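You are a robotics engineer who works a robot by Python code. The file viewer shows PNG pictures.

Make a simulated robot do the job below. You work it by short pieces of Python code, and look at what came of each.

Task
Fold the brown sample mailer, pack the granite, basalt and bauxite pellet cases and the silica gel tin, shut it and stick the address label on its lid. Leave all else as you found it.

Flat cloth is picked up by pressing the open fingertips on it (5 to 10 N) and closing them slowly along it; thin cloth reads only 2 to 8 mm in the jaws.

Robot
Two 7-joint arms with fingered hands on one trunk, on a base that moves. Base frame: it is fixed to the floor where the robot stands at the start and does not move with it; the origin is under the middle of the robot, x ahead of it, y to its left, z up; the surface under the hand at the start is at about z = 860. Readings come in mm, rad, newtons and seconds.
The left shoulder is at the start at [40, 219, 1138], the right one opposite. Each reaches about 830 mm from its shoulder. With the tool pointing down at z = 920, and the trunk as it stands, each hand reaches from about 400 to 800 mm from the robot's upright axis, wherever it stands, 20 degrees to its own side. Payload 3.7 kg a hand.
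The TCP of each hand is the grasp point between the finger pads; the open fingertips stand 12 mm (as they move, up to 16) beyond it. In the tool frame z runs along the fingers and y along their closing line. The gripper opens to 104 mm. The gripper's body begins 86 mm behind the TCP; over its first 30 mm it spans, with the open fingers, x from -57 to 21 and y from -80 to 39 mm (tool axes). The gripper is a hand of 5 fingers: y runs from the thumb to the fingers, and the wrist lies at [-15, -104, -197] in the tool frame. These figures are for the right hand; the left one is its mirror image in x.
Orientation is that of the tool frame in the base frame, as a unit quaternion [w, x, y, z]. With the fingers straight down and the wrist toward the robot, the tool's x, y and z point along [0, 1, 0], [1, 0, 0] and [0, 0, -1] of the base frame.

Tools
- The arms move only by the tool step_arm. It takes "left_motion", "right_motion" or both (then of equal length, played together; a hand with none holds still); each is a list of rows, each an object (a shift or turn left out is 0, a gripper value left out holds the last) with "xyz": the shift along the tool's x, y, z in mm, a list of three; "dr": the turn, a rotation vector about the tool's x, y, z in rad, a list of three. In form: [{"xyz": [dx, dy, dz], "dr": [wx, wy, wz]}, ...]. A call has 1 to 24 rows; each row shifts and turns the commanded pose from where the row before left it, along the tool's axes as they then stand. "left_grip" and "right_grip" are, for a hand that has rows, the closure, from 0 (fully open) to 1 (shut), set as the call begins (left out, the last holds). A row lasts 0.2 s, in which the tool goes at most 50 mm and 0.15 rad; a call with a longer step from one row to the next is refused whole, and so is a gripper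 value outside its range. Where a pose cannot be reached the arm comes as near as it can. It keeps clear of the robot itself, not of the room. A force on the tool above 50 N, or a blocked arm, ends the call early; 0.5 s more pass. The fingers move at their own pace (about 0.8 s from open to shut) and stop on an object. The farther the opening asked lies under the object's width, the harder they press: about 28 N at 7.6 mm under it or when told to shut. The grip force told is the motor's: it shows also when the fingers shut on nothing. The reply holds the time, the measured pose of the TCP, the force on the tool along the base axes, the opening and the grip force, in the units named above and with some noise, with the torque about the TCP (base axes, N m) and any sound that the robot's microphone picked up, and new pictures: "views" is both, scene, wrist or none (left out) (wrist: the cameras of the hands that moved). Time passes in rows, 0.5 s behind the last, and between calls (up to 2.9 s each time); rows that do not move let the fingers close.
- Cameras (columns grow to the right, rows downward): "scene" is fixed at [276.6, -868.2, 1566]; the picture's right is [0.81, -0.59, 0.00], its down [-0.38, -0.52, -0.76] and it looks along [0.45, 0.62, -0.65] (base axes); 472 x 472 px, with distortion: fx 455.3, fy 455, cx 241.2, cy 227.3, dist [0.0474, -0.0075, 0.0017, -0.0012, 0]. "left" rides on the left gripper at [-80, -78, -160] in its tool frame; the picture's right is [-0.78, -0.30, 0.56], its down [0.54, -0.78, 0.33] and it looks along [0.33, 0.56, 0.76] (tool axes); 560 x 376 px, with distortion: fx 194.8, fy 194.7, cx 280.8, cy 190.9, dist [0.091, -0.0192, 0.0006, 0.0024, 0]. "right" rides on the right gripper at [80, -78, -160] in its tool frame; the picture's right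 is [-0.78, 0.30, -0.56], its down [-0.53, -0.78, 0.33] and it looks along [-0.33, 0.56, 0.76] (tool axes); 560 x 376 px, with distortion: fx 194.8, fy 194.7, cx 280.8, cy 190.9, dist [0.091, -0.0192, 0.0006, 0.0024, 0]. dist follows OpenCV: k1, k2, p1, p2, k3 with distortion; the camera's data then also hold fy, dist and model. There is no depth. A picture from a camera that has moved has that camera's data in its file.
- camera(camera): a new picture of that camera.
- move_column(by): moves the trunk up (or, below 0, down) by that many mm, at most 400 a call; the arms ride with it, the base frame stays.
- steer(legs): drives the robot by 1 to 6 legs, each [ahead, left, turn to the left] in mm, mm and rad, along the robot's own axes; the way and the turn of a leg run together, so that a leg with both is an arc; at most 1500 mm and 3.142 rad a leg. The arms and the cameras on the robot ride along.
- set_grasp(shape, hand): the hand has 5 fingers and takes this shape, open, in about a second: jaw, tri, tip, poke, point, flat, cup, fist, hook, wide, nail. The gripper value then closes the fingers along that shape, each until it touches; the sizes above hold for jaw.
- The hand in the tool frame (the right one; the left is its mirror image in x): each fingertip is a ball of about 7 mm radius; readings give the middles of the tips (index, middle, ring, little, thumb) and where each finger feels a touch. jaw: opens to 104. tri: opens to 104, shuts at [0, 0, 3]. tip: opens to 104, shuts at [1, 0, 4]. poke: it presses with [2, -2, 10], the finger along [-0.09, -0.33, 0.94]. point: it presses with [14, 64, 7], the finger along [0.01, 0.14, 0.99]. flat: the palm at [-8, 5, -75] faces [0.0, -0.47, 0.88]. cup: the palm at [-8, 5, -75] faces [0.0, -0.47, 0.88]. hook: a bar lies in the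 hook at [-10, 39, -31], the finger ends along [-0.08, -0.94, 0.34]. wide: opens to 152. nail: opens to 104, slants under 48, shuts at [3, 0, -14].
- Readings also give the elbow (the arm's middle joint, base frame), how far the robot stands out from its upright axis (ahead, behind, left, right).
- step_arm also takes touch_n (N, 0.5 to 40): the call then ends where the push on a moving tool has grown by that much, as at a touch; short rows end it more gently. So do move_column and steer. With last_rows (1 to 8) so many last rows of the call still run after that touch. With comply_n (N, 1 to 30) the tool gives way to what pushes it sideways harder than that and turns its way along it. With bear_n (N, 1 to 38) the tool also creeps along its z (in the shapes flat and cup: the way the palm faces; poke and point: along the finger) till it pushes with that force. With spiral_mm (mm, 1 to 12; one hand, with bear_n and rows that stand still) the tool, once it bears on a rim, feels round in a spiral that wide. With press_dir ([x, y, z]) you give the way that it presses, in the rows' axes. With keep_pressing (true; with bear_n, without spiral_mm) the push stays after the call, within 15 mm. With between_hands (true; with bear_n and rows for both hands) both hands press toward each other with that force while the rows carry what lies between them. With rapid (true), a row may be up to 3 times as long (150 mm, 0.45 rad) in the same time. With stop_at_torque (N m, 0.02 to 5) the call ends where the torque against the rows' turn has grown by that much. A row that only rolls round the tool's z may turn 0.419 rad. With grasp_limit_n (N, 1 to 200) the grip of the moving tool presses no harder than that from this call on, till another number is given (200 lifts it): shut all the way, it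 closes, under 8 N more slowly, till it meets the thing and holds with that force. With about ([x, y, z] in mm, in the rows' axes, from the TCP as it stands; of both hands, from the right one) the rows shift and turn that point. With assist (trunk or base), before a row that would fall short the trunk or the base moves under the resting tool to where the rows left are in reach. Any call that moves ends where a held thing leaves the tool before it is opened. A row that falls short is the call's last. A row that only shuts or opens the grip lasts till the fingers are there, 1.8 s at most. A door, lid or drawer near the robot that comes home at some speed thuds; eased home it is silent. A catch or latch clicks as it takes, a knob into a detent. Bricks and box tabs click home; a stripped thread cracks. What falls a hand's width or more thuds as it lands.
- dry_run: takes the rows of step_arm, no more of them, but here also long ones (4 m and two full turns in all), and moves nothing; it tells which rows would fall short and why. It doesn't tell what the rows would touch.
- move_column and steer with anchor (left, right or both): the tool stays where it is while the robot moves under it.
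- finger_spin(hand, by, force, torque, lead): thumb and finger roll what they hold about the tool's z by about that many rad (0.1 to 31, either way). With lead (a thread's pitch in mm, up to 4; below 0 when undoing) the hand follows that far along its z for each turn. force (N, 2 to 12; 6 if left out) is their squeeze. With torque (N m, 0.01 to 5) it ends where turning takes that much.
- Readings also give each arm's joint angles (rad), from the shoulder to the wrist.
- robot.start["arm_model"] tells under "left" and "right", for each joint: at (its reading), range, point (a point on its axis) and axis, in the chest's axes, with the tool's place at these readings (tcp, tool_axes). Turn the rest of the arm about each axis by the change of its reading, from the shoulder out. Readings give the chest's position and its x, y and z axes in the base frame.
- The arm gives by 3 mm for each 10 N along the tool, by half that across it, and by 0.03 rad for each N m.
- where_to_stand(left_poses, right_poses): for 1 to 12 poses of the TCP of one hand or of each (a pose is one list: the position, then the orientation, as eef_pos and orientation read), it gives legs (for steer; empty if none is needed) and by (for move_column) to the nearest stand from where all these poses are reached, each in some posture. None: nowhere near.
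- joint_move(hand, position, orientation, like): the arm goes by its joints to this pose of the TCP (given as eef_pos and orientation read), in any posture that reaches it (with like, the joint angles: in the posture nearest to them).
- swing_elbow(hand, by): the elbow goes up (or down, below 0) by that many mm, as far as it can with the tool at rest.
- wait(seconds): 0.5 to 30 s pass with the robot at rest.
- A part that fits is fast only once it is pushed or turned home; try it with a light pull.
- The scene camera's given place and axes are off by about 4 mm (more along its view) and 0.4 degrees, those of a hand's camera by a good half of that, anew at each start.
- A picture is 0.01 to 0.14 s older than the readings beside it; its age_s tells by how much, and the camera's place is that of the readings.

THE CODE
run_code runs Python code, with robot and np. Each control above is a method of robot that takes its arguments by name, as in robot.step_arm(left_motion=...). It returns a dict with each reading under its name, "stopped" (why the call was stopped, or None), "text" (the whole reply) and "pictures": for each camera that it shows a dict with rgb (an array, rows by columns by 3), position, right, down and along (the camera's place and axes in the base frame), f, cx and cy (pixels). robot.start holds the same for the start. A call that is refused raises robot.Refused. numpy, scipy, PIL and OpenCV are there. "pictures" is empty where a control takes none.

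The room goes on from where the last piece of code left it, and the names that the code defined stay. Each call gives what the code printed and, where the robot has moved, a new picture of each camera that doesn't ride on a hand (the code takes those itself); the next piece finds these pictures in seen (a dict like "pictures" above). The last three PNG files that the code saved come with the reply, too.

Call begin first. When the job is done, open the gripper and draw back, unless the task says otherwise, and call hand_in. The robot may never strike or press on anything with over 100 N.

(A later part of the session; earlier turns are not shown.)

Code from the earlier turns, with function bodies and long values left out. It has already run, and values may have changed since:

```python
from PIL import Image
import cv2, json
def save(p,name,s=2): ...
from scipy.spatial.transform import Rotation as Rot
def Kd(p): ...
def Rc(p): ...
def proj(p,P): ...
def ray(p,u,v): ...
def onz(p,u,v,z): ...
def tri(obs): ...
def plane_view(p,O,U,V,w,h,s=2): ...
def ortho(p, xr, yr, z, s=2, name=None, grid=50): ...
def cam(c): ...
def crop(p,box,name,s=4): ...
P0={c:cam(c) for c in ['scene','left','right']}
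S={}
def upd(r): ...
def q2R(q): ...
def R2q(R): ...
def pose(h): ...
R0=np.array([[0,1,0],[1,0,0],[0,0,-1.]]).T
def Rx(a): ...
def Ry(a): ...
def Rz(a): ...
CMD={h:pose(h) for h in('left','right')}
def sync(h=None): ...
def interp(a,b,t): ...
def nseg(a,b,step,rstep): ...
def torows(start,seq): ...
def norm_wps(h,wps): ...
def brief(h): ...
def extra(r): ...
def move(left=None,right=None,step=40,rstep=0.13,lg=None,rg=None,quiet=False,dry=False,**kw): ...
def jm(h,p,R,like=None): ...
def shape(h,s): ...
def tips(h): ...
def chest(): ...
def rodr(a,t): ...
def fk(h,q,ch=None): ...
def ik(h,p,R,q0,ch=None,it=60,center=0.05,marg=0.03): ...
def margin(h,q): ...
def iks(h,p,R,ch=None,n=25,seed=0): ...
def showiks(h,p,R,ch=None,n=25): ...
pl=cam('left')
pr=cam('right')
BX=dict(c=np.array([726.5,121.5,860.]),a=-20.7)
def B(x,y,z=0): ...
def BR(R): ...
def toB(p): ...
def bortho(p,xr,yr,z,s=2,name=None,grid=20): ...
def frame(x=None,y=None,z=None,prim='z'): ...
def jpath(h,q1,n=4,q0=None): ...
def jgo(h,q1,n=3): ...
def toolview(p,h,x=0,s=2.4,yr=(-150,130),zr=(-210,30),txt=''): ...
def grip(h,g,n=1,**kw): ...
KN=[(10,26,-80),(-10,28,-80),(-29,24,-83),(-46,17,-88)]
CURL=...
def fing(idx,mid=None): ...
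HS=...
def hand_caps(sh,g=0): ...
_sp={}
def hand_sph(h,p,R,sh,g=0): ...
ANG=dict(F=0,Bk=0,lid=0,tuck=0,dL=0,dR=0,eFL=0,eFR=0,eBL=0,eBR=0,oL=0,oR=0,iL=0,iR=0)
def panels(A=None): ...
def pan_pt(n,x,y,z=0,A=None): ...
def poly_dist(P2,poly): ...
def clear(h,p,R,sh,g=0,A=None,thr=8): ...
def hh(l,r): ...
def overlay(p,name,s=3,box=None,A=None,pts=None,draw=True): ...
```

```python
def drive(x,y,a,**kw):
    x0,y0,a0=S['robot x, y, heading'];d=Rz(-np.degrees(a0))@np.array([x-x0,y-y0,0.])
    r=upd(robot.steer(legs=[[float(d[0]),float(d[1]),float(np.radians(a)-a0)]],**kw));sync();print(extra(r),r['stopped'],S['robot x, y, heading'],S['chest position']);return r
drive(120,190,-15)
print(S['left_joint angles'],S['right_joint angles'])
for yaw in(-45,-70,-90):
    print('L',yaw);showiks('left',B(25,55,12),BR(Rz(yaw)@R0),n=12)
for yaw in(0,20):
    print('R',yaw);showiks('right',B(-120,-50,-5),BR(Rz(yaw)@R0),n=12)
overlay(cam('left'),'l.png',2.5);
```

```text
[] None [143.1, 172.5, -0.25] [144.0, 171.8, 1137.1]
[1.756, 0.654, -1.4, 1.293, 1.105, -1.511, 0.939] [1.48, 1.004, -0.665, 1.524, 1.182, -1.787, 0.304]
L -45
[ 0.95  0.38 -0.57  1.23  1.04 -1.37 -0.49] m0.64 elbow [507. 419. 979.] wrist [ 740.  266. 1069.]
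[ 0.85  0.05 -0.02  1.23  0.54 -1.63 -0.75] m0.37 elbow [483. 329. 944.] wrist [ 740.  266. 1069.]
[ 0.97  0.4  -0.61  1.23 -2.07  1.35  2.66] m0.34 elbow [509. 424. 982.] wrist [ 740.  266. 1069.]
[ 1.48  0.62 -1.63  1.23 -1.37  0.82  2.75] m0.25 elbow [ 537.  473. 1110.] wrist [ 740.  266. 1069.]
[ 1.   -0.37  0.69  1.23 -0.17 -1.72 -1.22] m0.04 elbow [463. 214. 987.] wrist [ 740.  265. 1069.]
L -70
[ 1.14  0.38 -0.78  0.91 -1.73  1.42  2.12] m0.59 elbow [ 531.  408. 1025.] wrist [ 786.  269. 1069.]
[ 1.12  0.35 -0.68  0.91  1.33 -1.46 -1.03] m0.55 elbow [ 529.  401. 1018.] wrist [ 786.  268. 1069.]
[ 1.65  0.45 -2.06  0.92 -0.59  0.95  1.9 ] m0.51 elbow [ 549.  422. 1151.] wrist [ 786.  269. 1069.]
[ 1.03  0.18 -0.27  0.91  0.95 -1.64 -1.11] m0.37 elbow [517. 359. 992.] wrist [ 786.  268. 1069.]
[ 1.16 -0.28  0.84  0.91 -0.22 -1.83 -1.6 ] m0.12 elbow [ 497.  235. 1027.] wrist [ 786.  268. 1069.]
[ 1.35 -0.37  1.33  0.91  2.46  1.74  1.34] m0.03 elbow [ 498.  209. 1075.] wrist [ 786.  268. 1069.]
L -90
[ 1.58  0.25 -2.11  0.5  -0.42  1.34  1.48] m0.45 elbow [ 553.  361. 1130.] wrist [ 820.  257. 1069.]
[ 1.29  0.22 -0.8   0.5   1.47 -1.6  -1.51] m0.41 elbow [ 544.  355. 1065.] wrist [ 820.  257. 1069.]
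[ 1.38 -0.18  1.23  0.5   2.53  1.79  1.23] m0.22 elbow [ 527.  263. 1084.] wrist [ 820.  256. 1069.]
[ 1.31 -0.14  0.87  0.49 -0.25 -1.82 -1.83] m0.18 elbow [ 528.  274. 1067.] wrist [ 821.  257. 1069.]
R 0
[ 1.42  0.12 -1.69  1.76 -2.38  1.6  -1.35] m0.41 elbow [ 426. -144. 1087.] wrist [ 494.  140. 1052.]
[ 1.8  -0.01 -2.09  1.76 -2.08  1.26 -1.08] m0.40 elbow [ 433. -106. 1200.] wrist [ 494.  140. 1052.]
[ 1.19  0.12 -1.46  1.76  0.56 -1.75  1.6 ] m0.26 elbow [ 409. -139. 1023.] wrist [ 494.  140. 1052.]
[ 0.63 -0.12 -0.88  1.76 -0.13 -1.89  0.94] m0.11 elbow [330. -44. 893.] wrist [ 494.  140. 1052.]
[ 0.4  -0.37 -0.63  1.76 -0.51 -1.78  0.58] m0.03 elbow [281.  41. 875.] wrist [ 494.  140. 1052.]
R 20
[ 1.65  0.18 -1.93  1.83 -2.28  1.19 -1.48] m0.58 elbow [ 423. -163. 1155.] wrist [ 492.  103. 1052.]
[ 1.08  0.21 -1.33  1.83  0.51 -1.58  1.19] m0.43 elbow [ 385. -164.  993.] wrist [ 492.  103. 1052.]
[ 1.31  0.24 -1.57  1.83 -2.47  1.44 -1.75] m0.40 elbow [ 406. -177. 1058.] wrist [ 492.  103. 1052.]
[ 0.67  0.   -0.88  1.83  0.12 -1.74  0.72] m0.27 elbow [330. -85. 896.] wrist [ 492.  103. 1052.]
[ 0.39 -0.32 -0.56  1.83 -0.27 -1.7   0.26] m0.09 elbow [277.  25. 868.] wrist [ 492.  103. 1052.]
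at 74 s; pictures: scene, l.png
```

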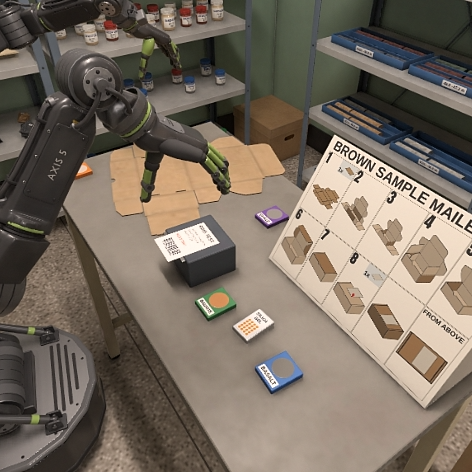

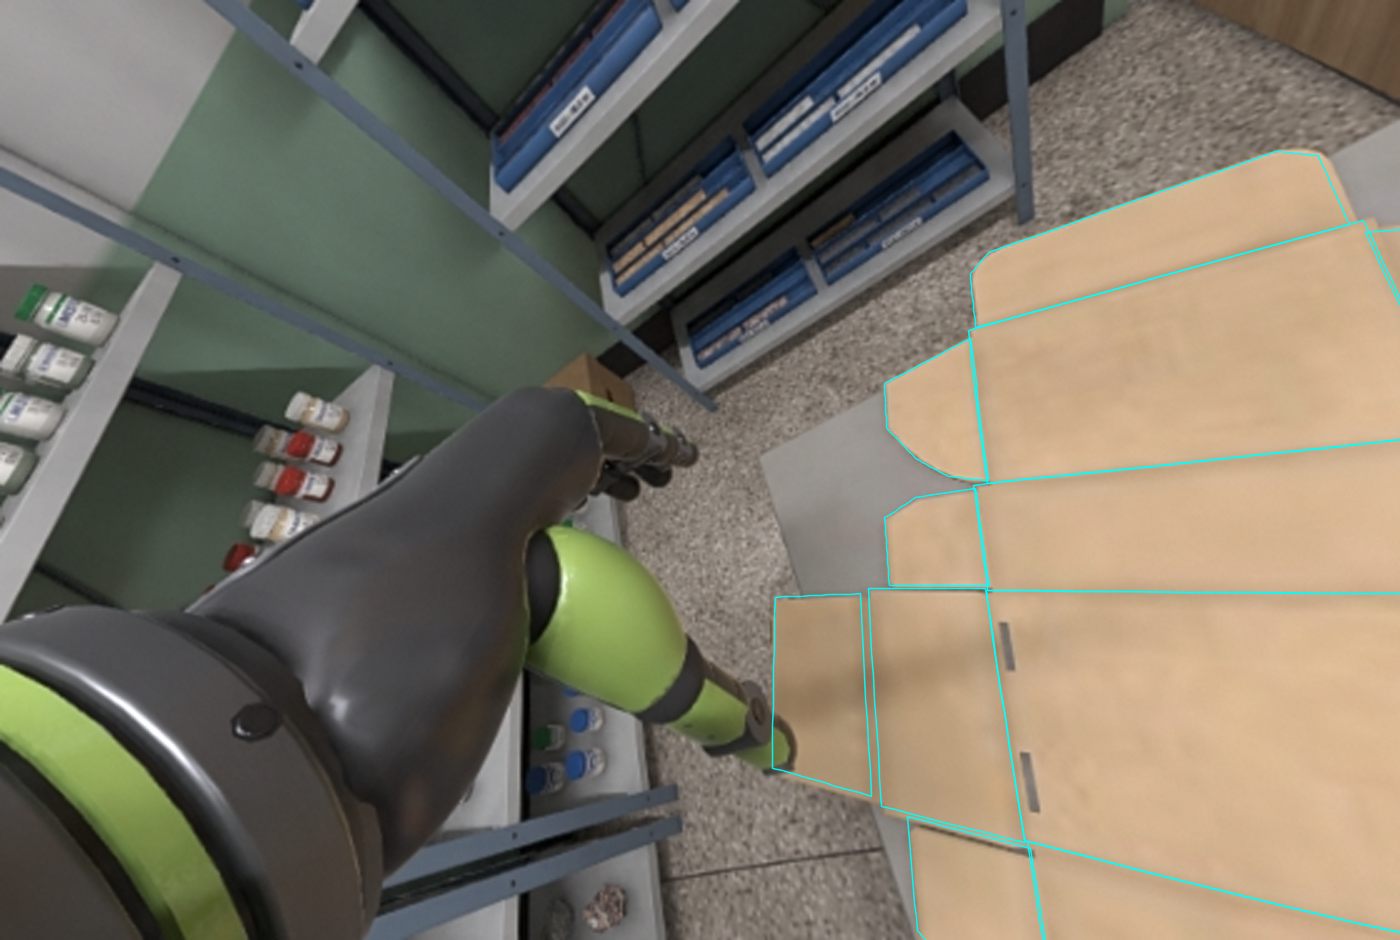

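```python
def drive(x,y,a,**kw):
    x0,y0,a0=S['robot x, y, heading'];da=np.radians(a)-a0;d=Rz(-np.degrees(a0+da/2))@np.array([x-x0,y-y0,0.])
    if abs(da)>1e-3:d*=(da/2)/np.sin(da/2)
    r=upd(robot.steer(legs=[[float(d[0]),float(d[1]),float(da)]],**kw));sync();print(extra(r),r['stopped'],S['robot x, y, heading'],S['chest position']);return r
def column(by,**kw):
    r=upd(robot.move_column(by=by,**kw));sync();print(extra(r),S['chest position']);return r
column(70)
RL=BR(Rz(-60)@R0)
move(left=[(B(25,60,120),RL)],lg=0.55)
move(left=[(B(25,60,35),RL)])
move(left=[(B(25,60,0),RL)],step=3,touch_n=3)
print(toB(tips('left')),S['left_joint angles'])
shape('right','nail')
RR=BR(Rz(0)@R0)
move(right=[(B(-140,-120,180),RR)],rg=0.6)
print(S['right_joint angles'],S['right_fingertips'])
overlay(cam('left'),'l.png',2.5);
```

```text
[] [145.1, 170.6, 1205.3]
  > left joints allow a turn about the tool's z of: [0.524, -2.967]
L p=[770.2 167.7 979.1] err=[-0.9 -1.1 -0.9] rerr=0.2 F=[0.3, -0.2, 0.9] gap=45.5 gf=0.0
  > left joints allow a turn about the tool's z of: [0.524, -2.793]
L p=[770.9 170.8 894.9] err=[-0.2  2.  -0.1] rerr=0.4 F=[-0.5, -0.6, -0.3] gap=45.5 gf=0.0
  > left_touch: [[-9.9, 32.3, 11.4], [6.2, 29.2, 12.2], -, -, -] | left joints allow a turn about the tool's z of: [0.349, -2.793] | stopped in row 9 (left hand): the force on the tool changed by as much as was asked; the commanded pose now lies on the row's line, as far along as the tool got
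  STOP: stopped in row 9 (left hand): the force on the tool changed by as much as was asked; the commanded pose now lies on the row's line, as far along as the tool got
L p=[771.2 168.6 875.8] err=[0. 0. 0.] rerr=0.0 F=[-0.6, -0.5, 0.6] gap=45.7 gf=0.2
[[35.03 30.75 12.25]
 [50.11 38.64 11.39]
 [64.78 47.01 15.42]
 [78.89 53.56 27.55]
 [ 9.36 86.87 12.53]] [1.18, 0.513, -1.246, 0.984, 1.705, -1.023, -0.883]
['left_touch: [[-9.6, 32.8, 11.4], -, -, -, -]'] [[0.4, 59.4, 2.3], [-9.1, -2.6, -41.6], [-24.7, -6.6, -49.3], [-35.5, -8.3, -56.8], [-0.4, -58.8, 1.3]]
  > left_touch: [-, [7.1, 28.6, 11.7], -, -, [-3.8, -35.0, 12.2]] | right joints allow a turn about the tool's z of: [1.92, -4.363]
R p=[ 553.4   59.2 1041.5] err=[0.3 0.5 1.5] rerr=0.2 F=[0.7, 0.1, 0.3] gap=41.8 gf=0.0
[1.628, 0.33, -1.515, 2.065, 1.018, -1.772, 1.768] [[0.6, 28.1, -13.3], [-9.7, -2.9, -47.3], [-24.6, -6.8, -55.0], [-36.5, -8.3, -62.5], [0.1, -28.3, -15.0]]
at 88 s; pictures: scene, l.png
```

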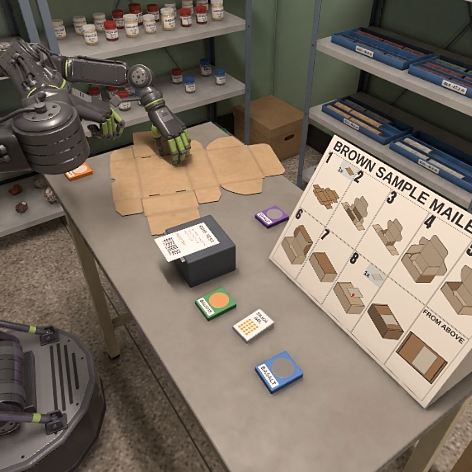

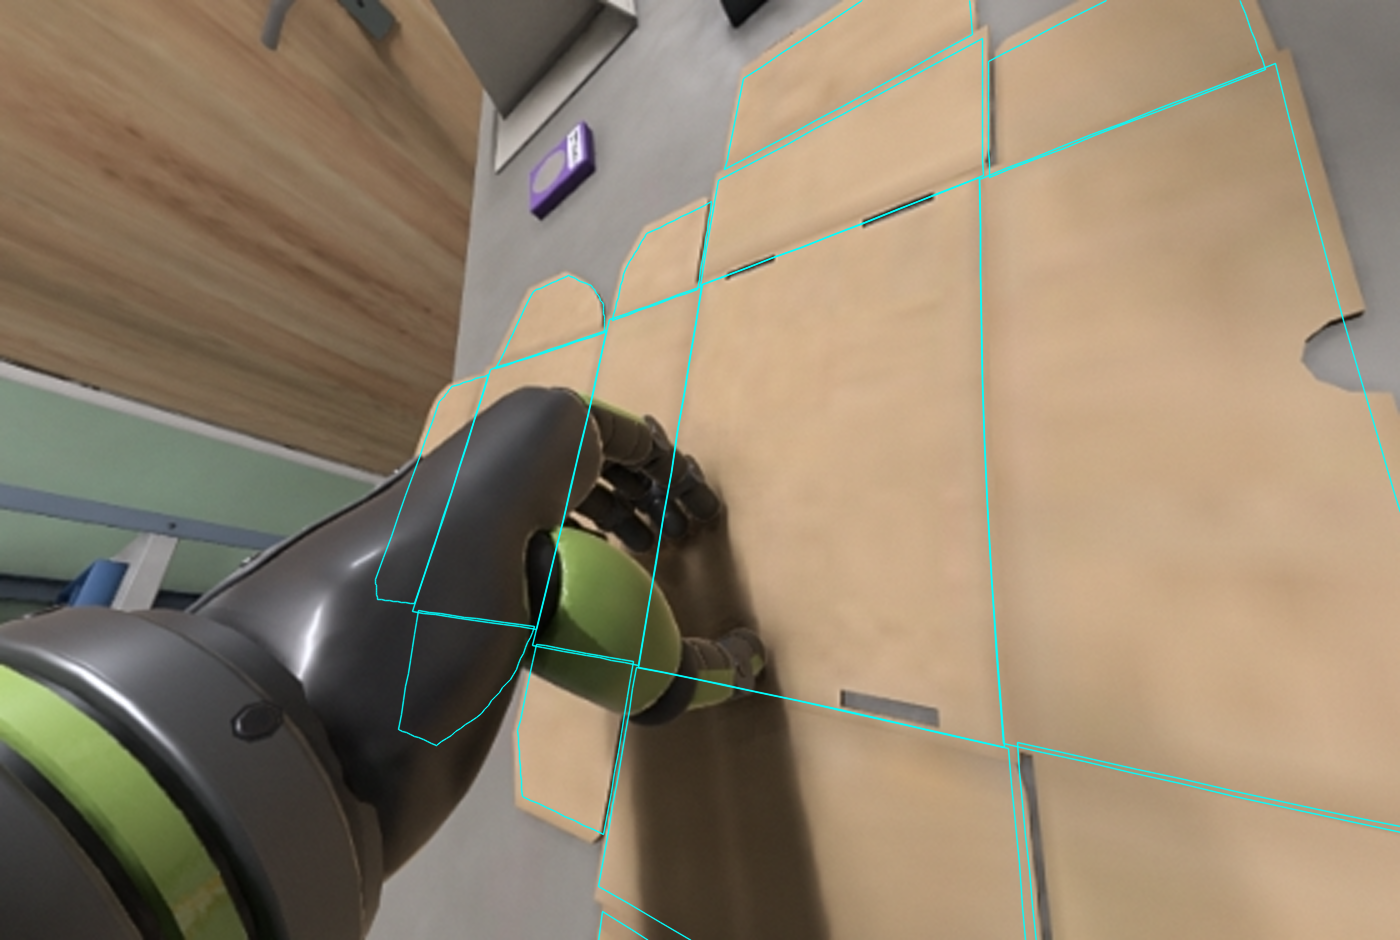

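```python
BX['c'][2]=862
def hold(h,n=10,rows=4,**kw):
    r=upd(robot.step_arm(**{h+'_motion':[{'xyz':[0,0,0]}]*rows},bear_n=n,keep_pressing=True,**kw));sync(h);print(extra(r),brief(h),S.get(h+'_mean force'));return r
hold('left',10)
p=cam('left');bortho(p,(-180,160),(-280,200),1.8,2.8,'o1.png')
p2=cam('right');bortho(p2,(-180,160),(-280,200),1.8,2.8,'o2.png')
```

```text
['left_touch: [[-10.6, 31.4, 12.0], -, -, -, [-3.7, -36.1, 12.1]]', "left joints allow a turn about the tool's z of: [0.349, -2.793]"] L p=[771.2 168.6 876. ] err=[0. 0. 0.] rerr=0.0 F=[-2.3, 1.4, 12.1] gap=47.2 gf=0.0 [-0.96, 0.51, 7.97]
at 90 s; pictures: scene, o1.png, o2.png
```

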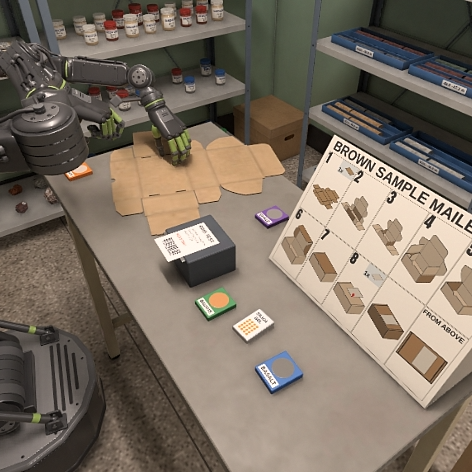

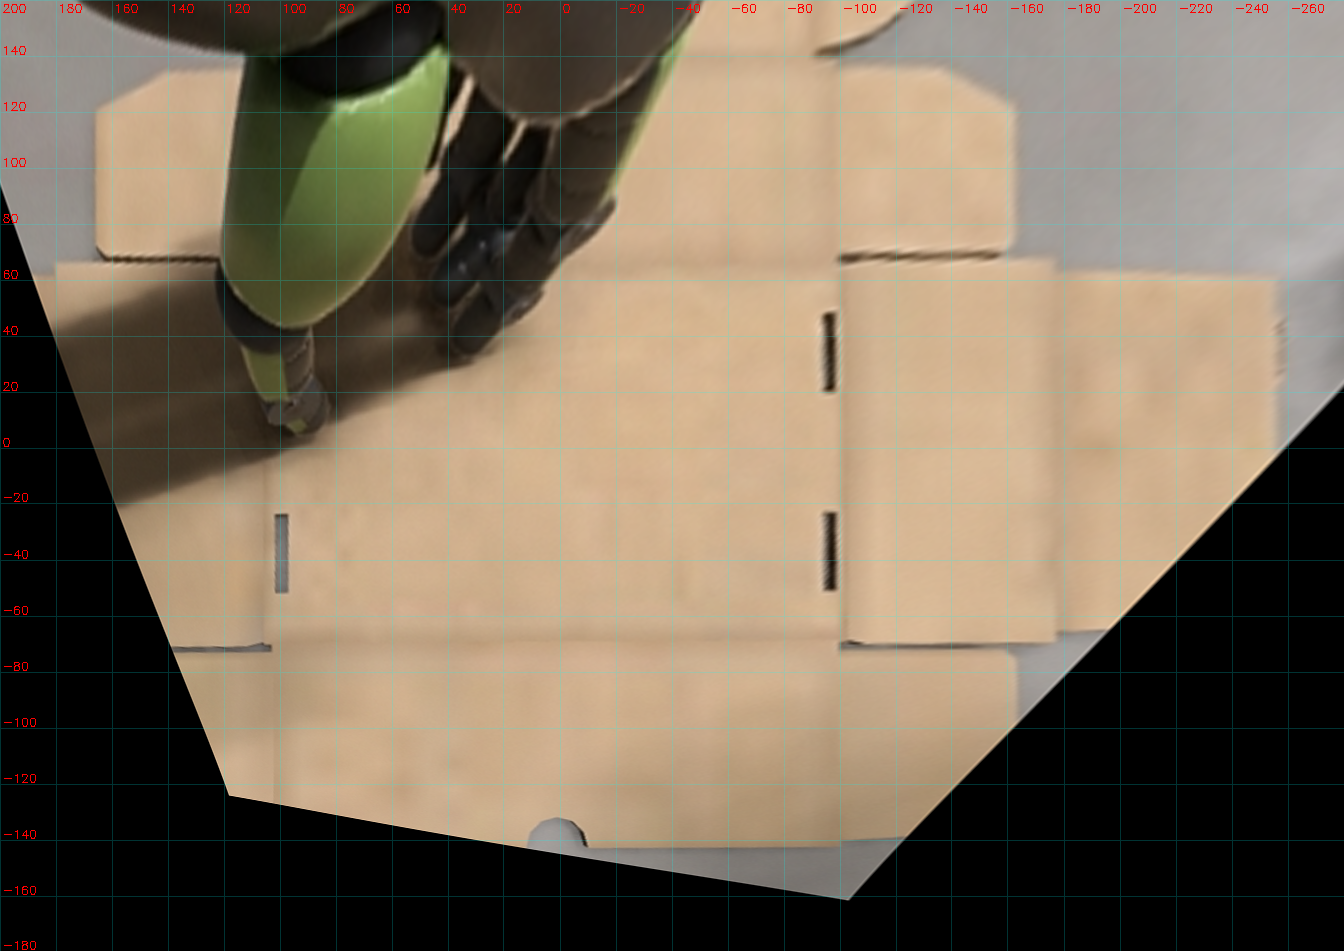

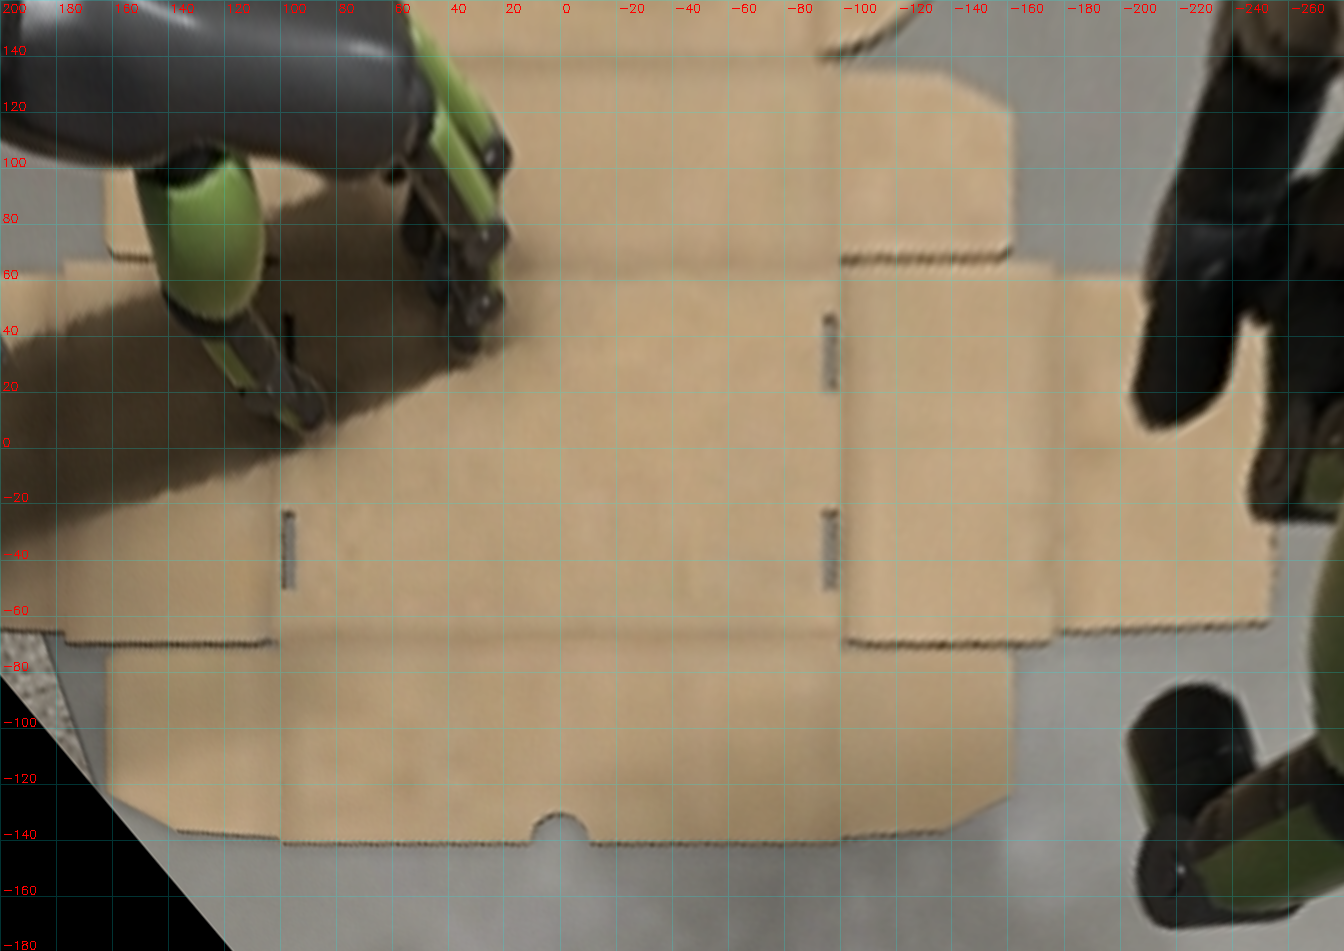

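```python
BX['c']=B(-0.8,0.3,0)
def at(R,loc,W): return (np.array(W,float)-R@np.array(loc,float),R)
TH=np.array([0.1,-28.3,-15.0]);IX=np.array([0.6,28.1,-13.3])
RR=BR(Rz(10)@R0)@Rx(-4.5)
move(right=[at(RR,TH,B(-156,-50,60)),at(RR,TH,B(-156,-50,20))])
move(right=[at(RR,TH,B(-156,-50,0))],step=2,touch_n=2)
print(toB(tips('right')),S['right_joint angles'])
crop(cam('right'),(180,100,420,330),'r.png',5);save(cam('left'),'l.png',2.5)
```

```text
> left_touch: [-, -, -, -, [-2.7, -35.4, 12.2]] | right joints allow a turn about the tool's z of: [1.745, -1.222]
R p=[590.9 123.1 869.3] err=[-0.2 -1.8  0. ] rerr=0.2 F=[0.4, 0.0, 0.0] gap=41.8 gf=0.0
  > left_touch: [[-9.5, 32.1, 11.9], [7.0, 29.9, 11.6], -, -, [-4.6, -35.4, 12.1]] | right_touch: [-, -, -, -, [-1.5, -29.4, -7.6]] | right joints allow a turn about the tool's z of: [1.92, -1.222] | stopped in row 9 (right hand): the force on the tool changed by as much as was asked; the commanded pose now lies on the row's line, as far along as the tool got
  STOP: stopped in row 9 (right hand): the force on the tool changed by as much as was asked; the commanded pose now lies on the row's line, as far along as the tool got
R p=[591.1 122.9 855.5] err=[0. 0. 0.] rerr=0.0 F=[0.1, 0.7, 0.2] gap=41.9 gf=0.0
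[[ -99.87  -41.56    8.91]
 [-131.06  -57.61   40.43]
 [-132.86  -73.07   47.78]
 [-132.82  -85.16   55.13]
 [-155.28  -51.9     6.29]] [1.311, 0.136, -1.855, 1.758, 0.517, -1.422, 1.789]
at 94 s; pictures: scene, r.png, l.png
```

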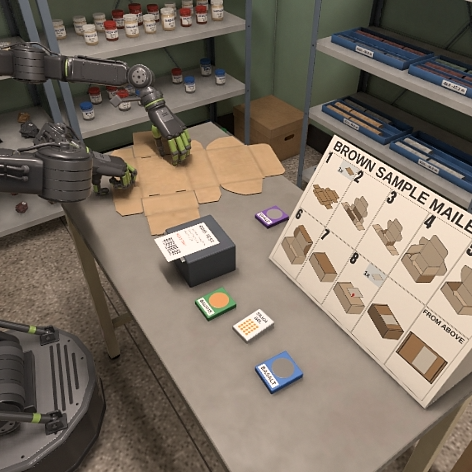

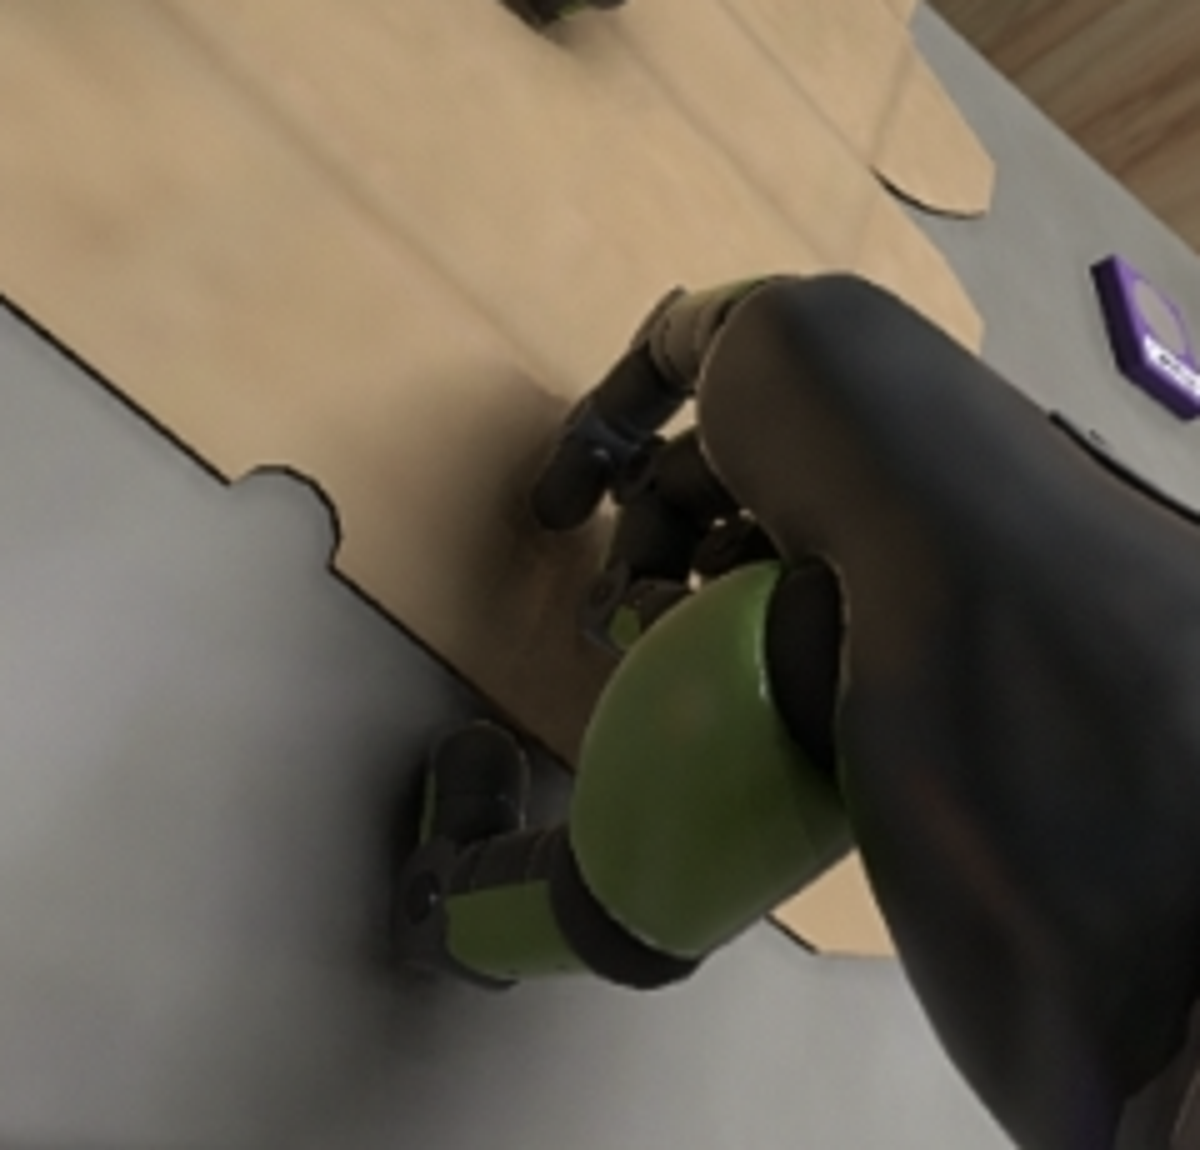

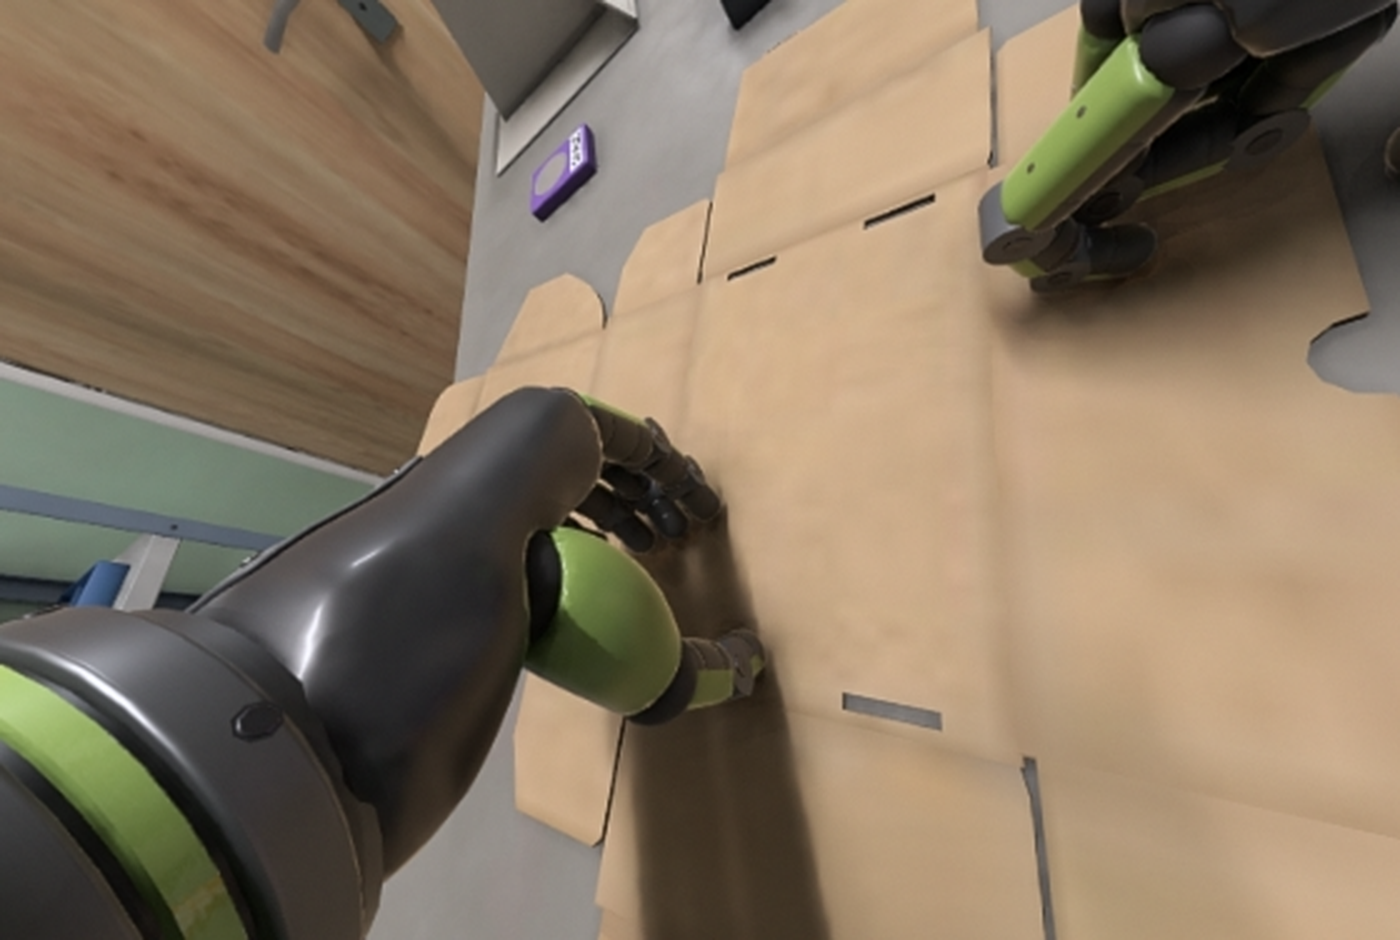

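```python
def mf(h,t=0.5):
    r=upd(robot.wait(seconds=t));return np.array(S[h+'_mean force'])@Rz(BX['a']),r.get(h+'_touch')
def rel(h,d,R=None,**kw):
    return move(**{h:[(CMD[h][0]+Rz(BX['a'])@np.array(d,float),R)]},**kw)
for i in range(5):
    rel('right',[3,0,0],step=1,quiet=True,bear_n=2,press_dir=[0,0,1])
    print(toB(tips('right'))[[0,4]].round(1).tolist(),mf('right'),S['left_mean force'])
    if mf('right')[0][0]<-4:break
crop(cam('right'),(180,100,420,330),'r.png',5)
```

```text
[[-97.0, -41.4, 9.2], [-152.9, -50.8, 6.1]] (array([-0.41,  0.3 ,  2.47]), [None, None, None, None, [-3.4, -31.6, -7.1]]) [-0.05, -0.07, 9.67]
[[-95.5, -42.9, 9.0], [-151.9, -51.8, 6.5]] (array([-1.02,  0.16,  2.78]), [None, None, None, None, [-2.4, -30.1, -6.9]]) [0.09, -0.11, 10.59]
[[-91.2, -42.1, 8.9], [-147.6, -51.0, 6.4]] (array([-0.48,  0.34,  2.93]), [None, None, None, None, [-1.8, -31.1, -7.2]]) [-0.52, -0.48, 9.39]
[[-90.6, -43.9, 8.5], [-148.0, -52.0, 5.2]] (array([-3.79, -1.57,  1.39]), [None, None, None, None, [0.7, -25.8, -6.7]]) [0.78, -0.47, 10.03]
[[-86.4, -41.0, 7.5], [-143.3, -48.7, 4.5]] (array([-4.03, -1.29,  1.18]), [None, None, None, None, [0.3, -25.7, -6.7]]) [1.54, -0.23, 9.54]
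at 104 s; pictures: scene, r.png
```

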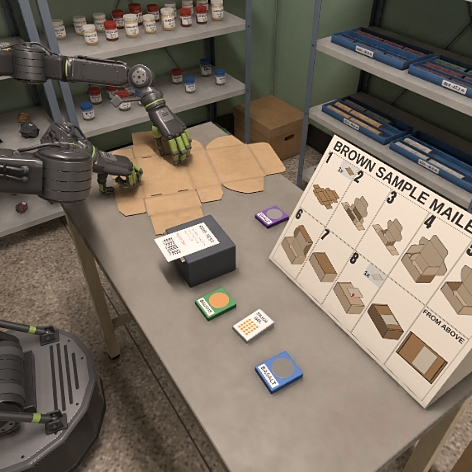

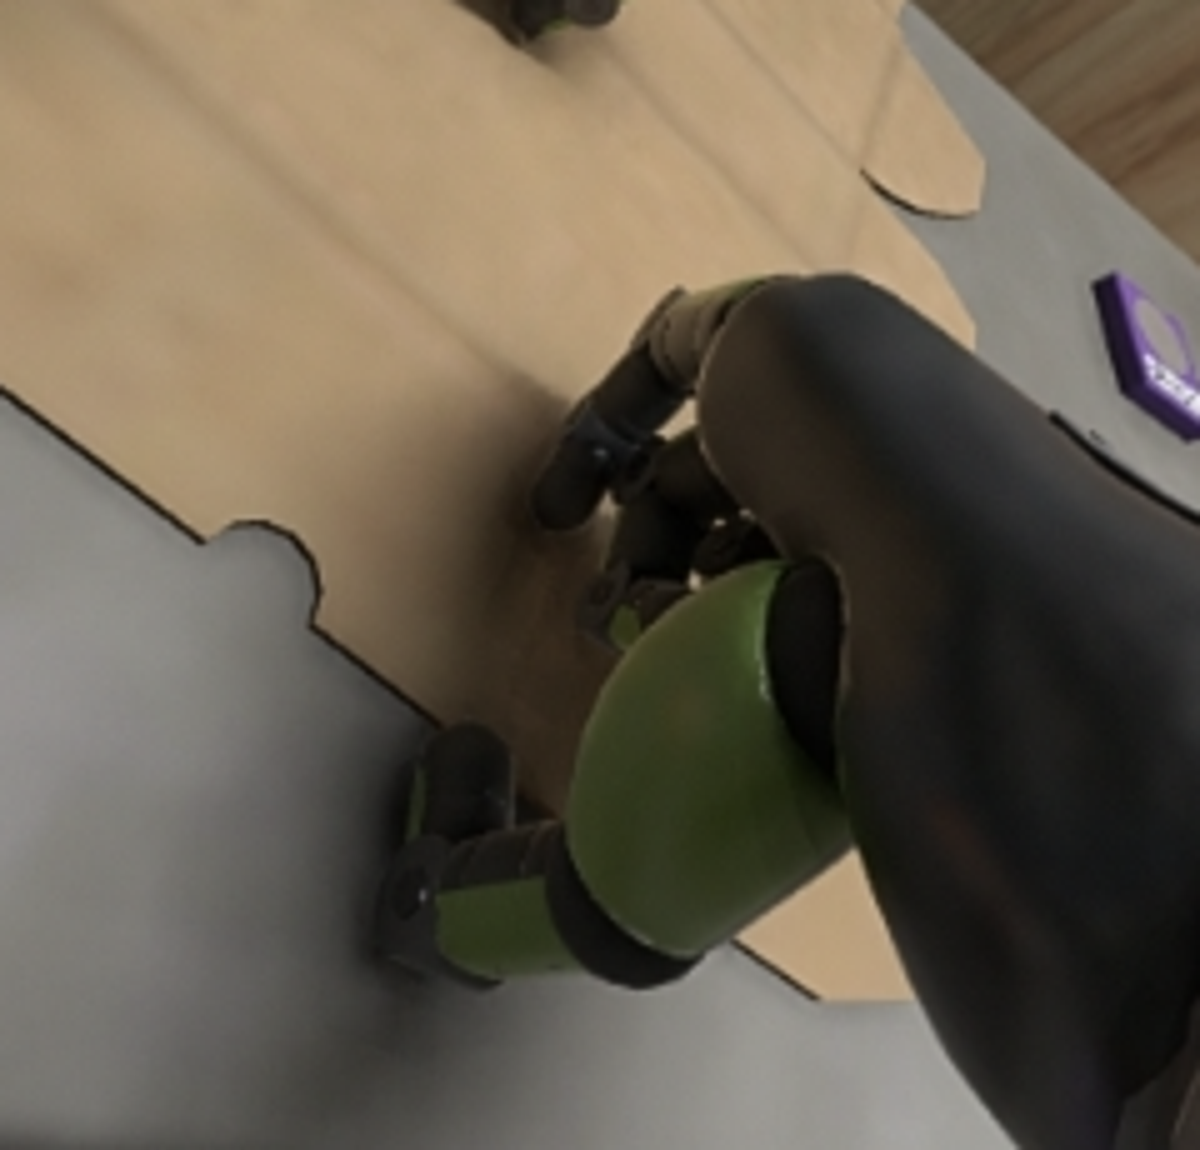

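```python
ims=[cam('left')]
for i in range(3):
    rel('right',[0.5,0,2.5],step=1,quiet=True)
    print(toB(tips('right'))[[0,4]].round(1).tolist(),mf('right'),S['left_mean force'])
crop(cam('right'),(180,100,420,330),'r.png',5)
bortho(cam('left'),(-180,160),(-280,200),1.8,2.8,'o1.png');
```

```text
[[-85.8, -42.7, 11.8], [-142.3, -52.1, 9.0]] (array([-2.95, -1.25, -0.36]), [None, None, None, None, [-1.2, -23.3, -6.9]]) [0.46, 0.41, 10.58]
[[-84.6, -42.2, 13.4], [-141.4, -48.5, 10.6]] (array([-2.97, -1.12, -0.55]), [None, None, None, None, [-0.2, -22.6, -7.3]]) [0.27, -0.2, 10.39]
[[-84.7, -40.9, 13.8], [-140.5, -50.6, 11.5]] (array([-0.18, -0.35, -0.08]), None) [0.53, -0.34, 9.87]
at 109 s; pictures: scene, r.png, o1.png
```

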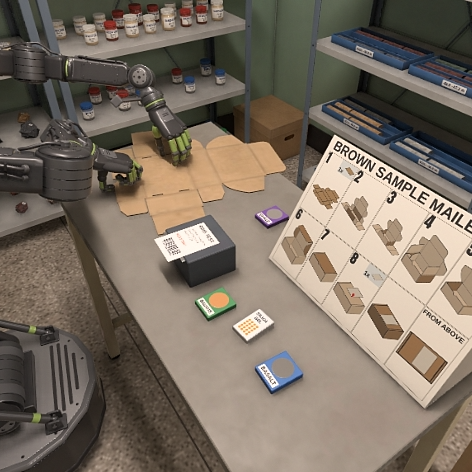

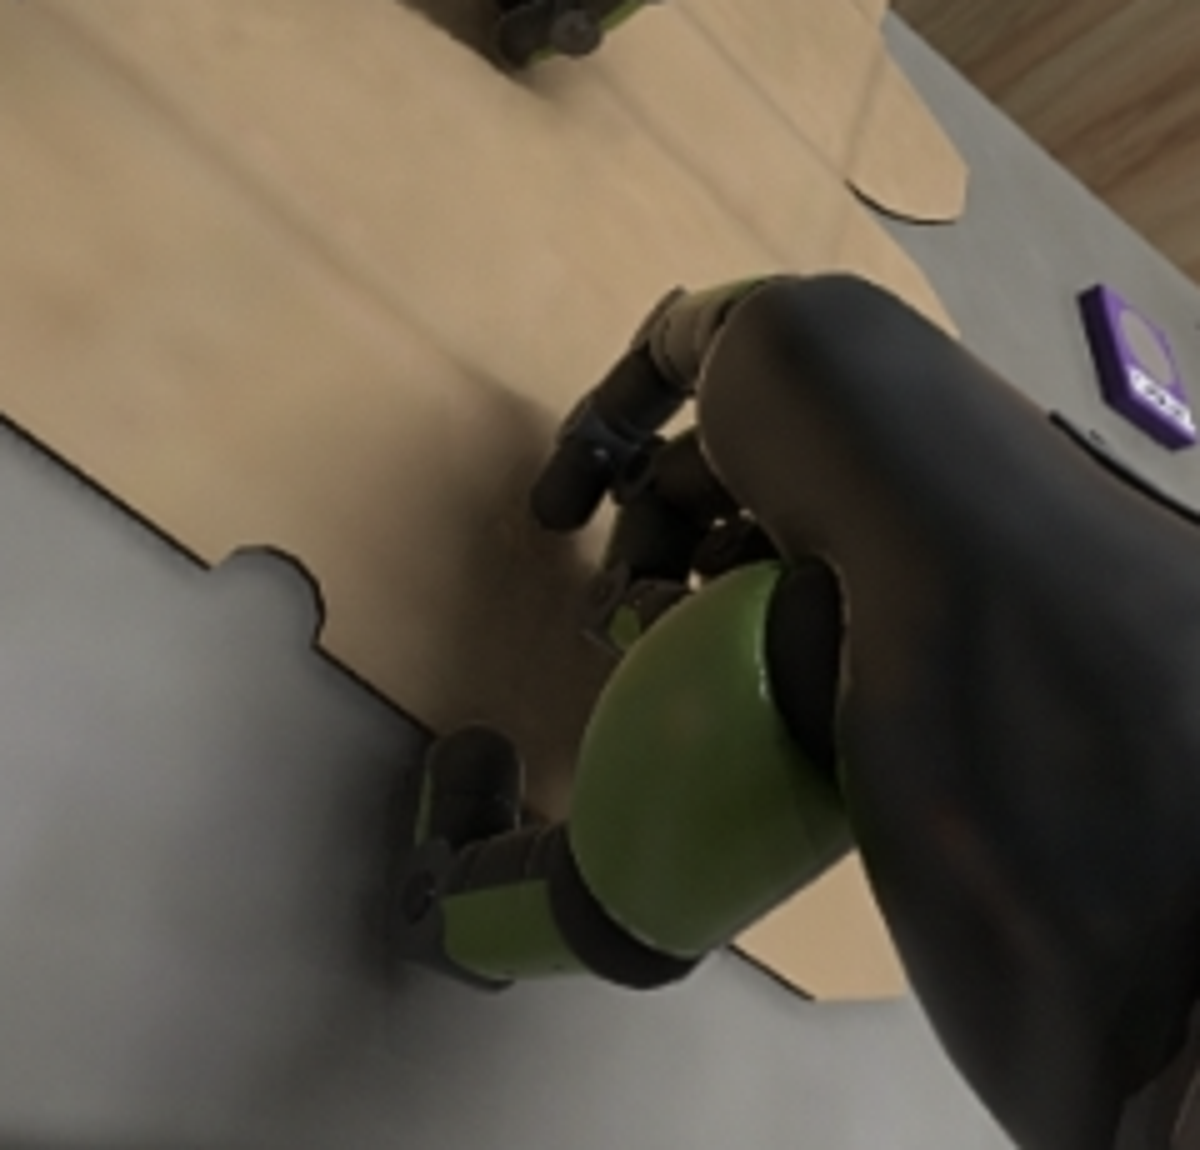

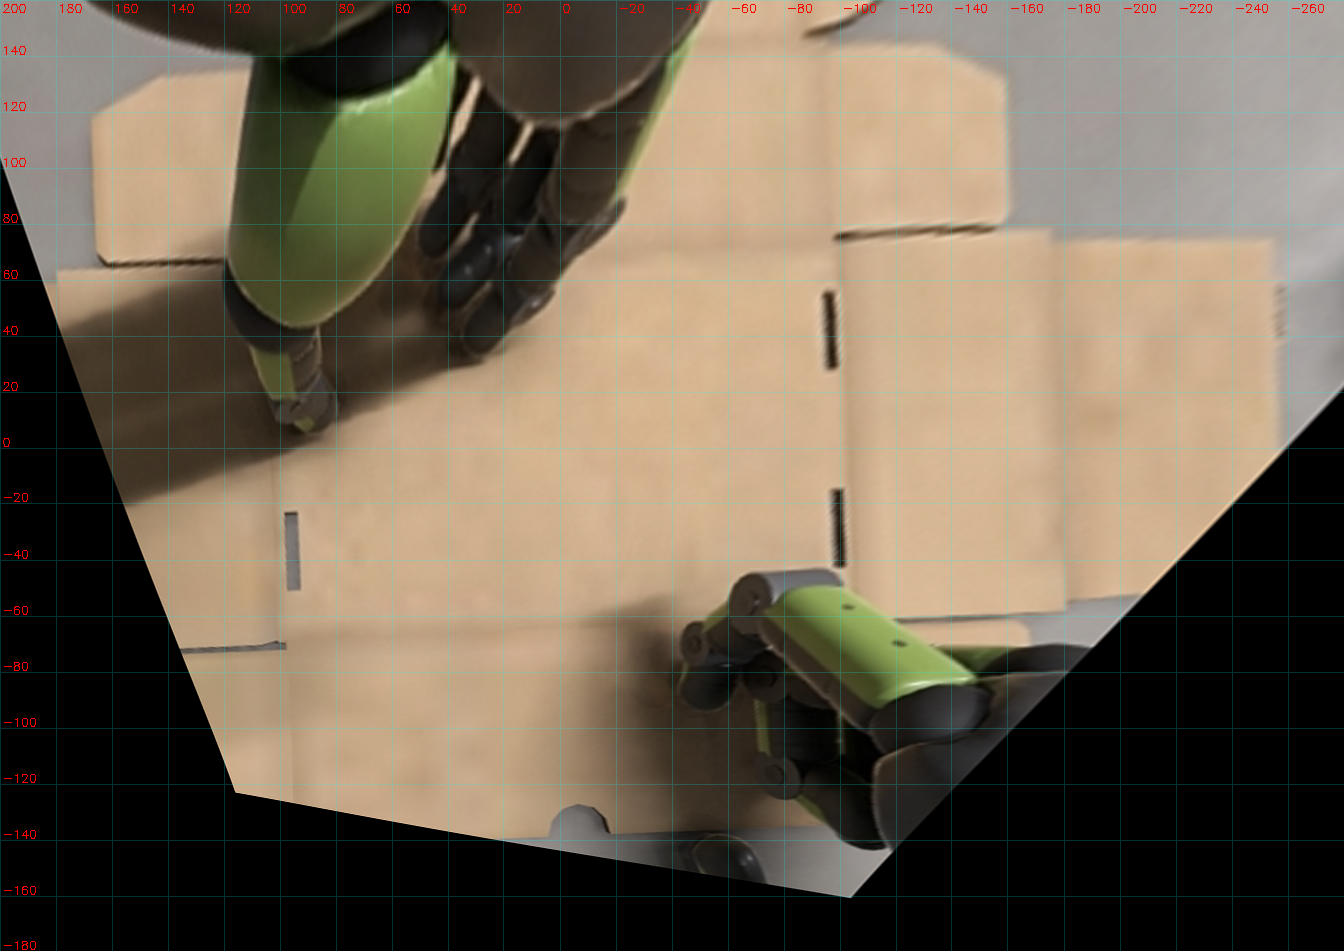

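```python
rel('right',[-10,0,100])
rel('left',[0,0,40],step=15)
move(left=[([720,400,1060],Rz(-30)@R0)])
shape('right','tri')
print(S['right_joint angles'])
for yaw in(0,60,90):print(yaw);showiks('right',[533,263,875],Rz(yaw)@R0,n=12)
move(right=[([540,200,980],Rz(75)@R0)],dry=True)
```

```text
> left_touch: [[-9.8, 32.8, 11.7], [7.0, 29.6, 11.3], -, -, [-3.3, -34.9, 12.0]] | right joints allow a turn about the tool's z of: [1.745, -4.014]
R p=[597.3 123.2 961.6] err=[1.4 1.6 0. ] rerr=0.1 F=[0.7, 0.2, 0.3] gap=41.8 gf=0.0
  > left joints allow a turn about the tool's z of: [0.524, -2.793]
L p=[770.7 167.8 908.5] err=[-0.5 -0.8 -7.5] rerr=0.4 F=[-0.4, -0.2, -0.7] gap=46.5 gf=0.1
  > left joints allow a turn about the tool's z of: [2.793, -3.142]
L p=[ 718.8  400.5 1052.8] err=[-1.2  0.5 -7.2] rerr=0.2 F=[-0.4, -0.1, 0.5] gap=46.5 gf=0.0
[] [[8.1, 54.7, 3.7], [-8.6, 51.9, 4.3], [-24.6, -6.8, -55.0], [-36.5, -8.3, -62.5], [0.9, -57.3, 2.2]]
[1.48, 0.168, -1.677, 1.871, 0.726, -1.553, 1.689]
0
[ 1.5  -0.25 -1.96  1.66 -2.34  1.35 -1.25] m0.15 elbow [ 443.  -25. 1180.] wrist [ 429.  248. 1072.]
[ 0.3  -0.37 -1.    1.66 -0.38 -1.64  0.69] m0.03 elbow [253.  56. 936.] wrist [ 429.  248. 1072.]
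60
[ 0.87  0.02 -1.28  1.65  0.79 -1.19  0.14] m0.42 elbow [ 370.  -94. 1011.] wrist [ 494.  165. 1072.]
[ 1.21  0.06 -1.63  1.65 -2.18  0.91 -2.74] m0.26 elbow [ 415. -117. 1096.] wrist [ 494.  165. 1072.]
[ 0.49 -0.19 -0.86  1.65  0.47 -1.47 -0.26] m0.21 elbow [297. -11. 944.] wrist [ 494.  165. 1072.]
[ 1.93 -0.31 -2.42  1.65 -2.55  0.16 -1.48] m0.09 elbow [ 430.   -8. 1300.] wrist [ 494.  165. 1072.]
[ 0.56 -0.13 -0.95  1.65 -2.6   1.42  2.97] m0.03 elbow [312. -32. 952.] wrist [ 494.  165. 1072.]
90
[ 0.68 -0.18 -0.89  1.43  0.9  -1.49 -0.73] m0.23 elbow [342. -27. 977.] wrist [ 548.  158. 1072.]
[ 1.76 -0.2  -2.29  1.43 -0.43  0.35  2.09] m0.20 elbow [ 441.  -44. 1256.] wrist [ 548.  158. 1072.]
[ 1.9  -0.35 -2.5   1.43 -2.75 -0.35 -1.69] m0.05 elbow [ 431.    1. 1291.] wrist [ 548.  158. 1072.]
every row is in reach
right fingertips at the last pose, as now bent (base frame): [[547.0, 256.0, 975.0], [565.0, 255.0, 975.0], [563.0, 188.0, 1034.0], [573.0, 184.0, 1041.0], [525.0, 144.0, 978.0]]
at 118 s; pictures: scene
```

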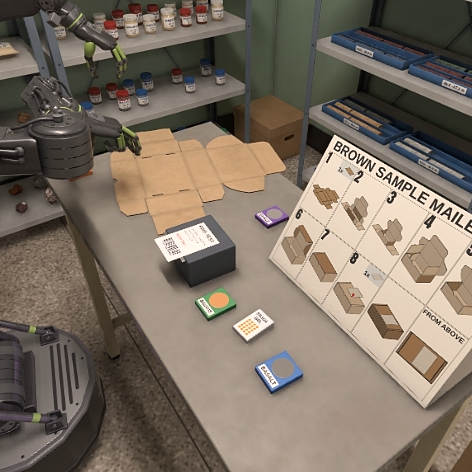

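```python
def settle(h,n=3):
    ps=[];qs=[]
    for i in range(n):
        upd(robot.camera(camera='scene')) if False else upd(robot.wait(seconds=0.5));p,R=pose(h);ps.append(p);qs.append(R)
    CMD[h]=(np.mean(ps,0),Rot.from_matrix(np.array(qs)).mean().as_matrix())
settle('left');settle('right')
move(left=[([680,470,1090],Rz(-10)@R0)])
move(right=[([540,215,990],Rz(88)@R0)],rg=0.15)
pg=cam('right');save(pg,'r.png',2.5)
print(tri([(pl,855/2.5,742/2.5),(P0['scene'],0,0)]) if 0 else '')
a=ortho(pg,(470,600),(200,330),874,5,None,10);b=ortho(pl,(470,600),(200,330),874,5,None,10);Image.fromarray(np.hstack([a,b])).save('o1.png')
print(S['right_fingertips'],S['right_joint angles'])
```

```text
> left joints allow a turn about the tool's z of: [3.142, -2.793]
L p=[ 682.6  466.9 1090.8] err=[ 2.6 -3.1  0.8] rerr=0.4 F=[-0.1, 0.1, -0.6] gap=46.5 gf=0.0
  > right joints allow a turn about the tool's z of: [2.618, -1.571]
R p=[541.  217.4 990.5] err=[1.  2.4 0.5] rerr=0.4 F=[0.6, 0.2, 0.0] gap=89.3 gf=0.2

[[9.0, 51.2, 4.6], [-8.6, 50.9, 4.4], [-24.6, -6.8, -55.0], [-35.7, -8.0, -61.0], [0.5, -52.8, 3.2]] [1.543, 0.159, -1.611, 1.614, 1.782, -0.92, -0.417]
at 129 s; pictures: scene, r.png, o1.png
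```

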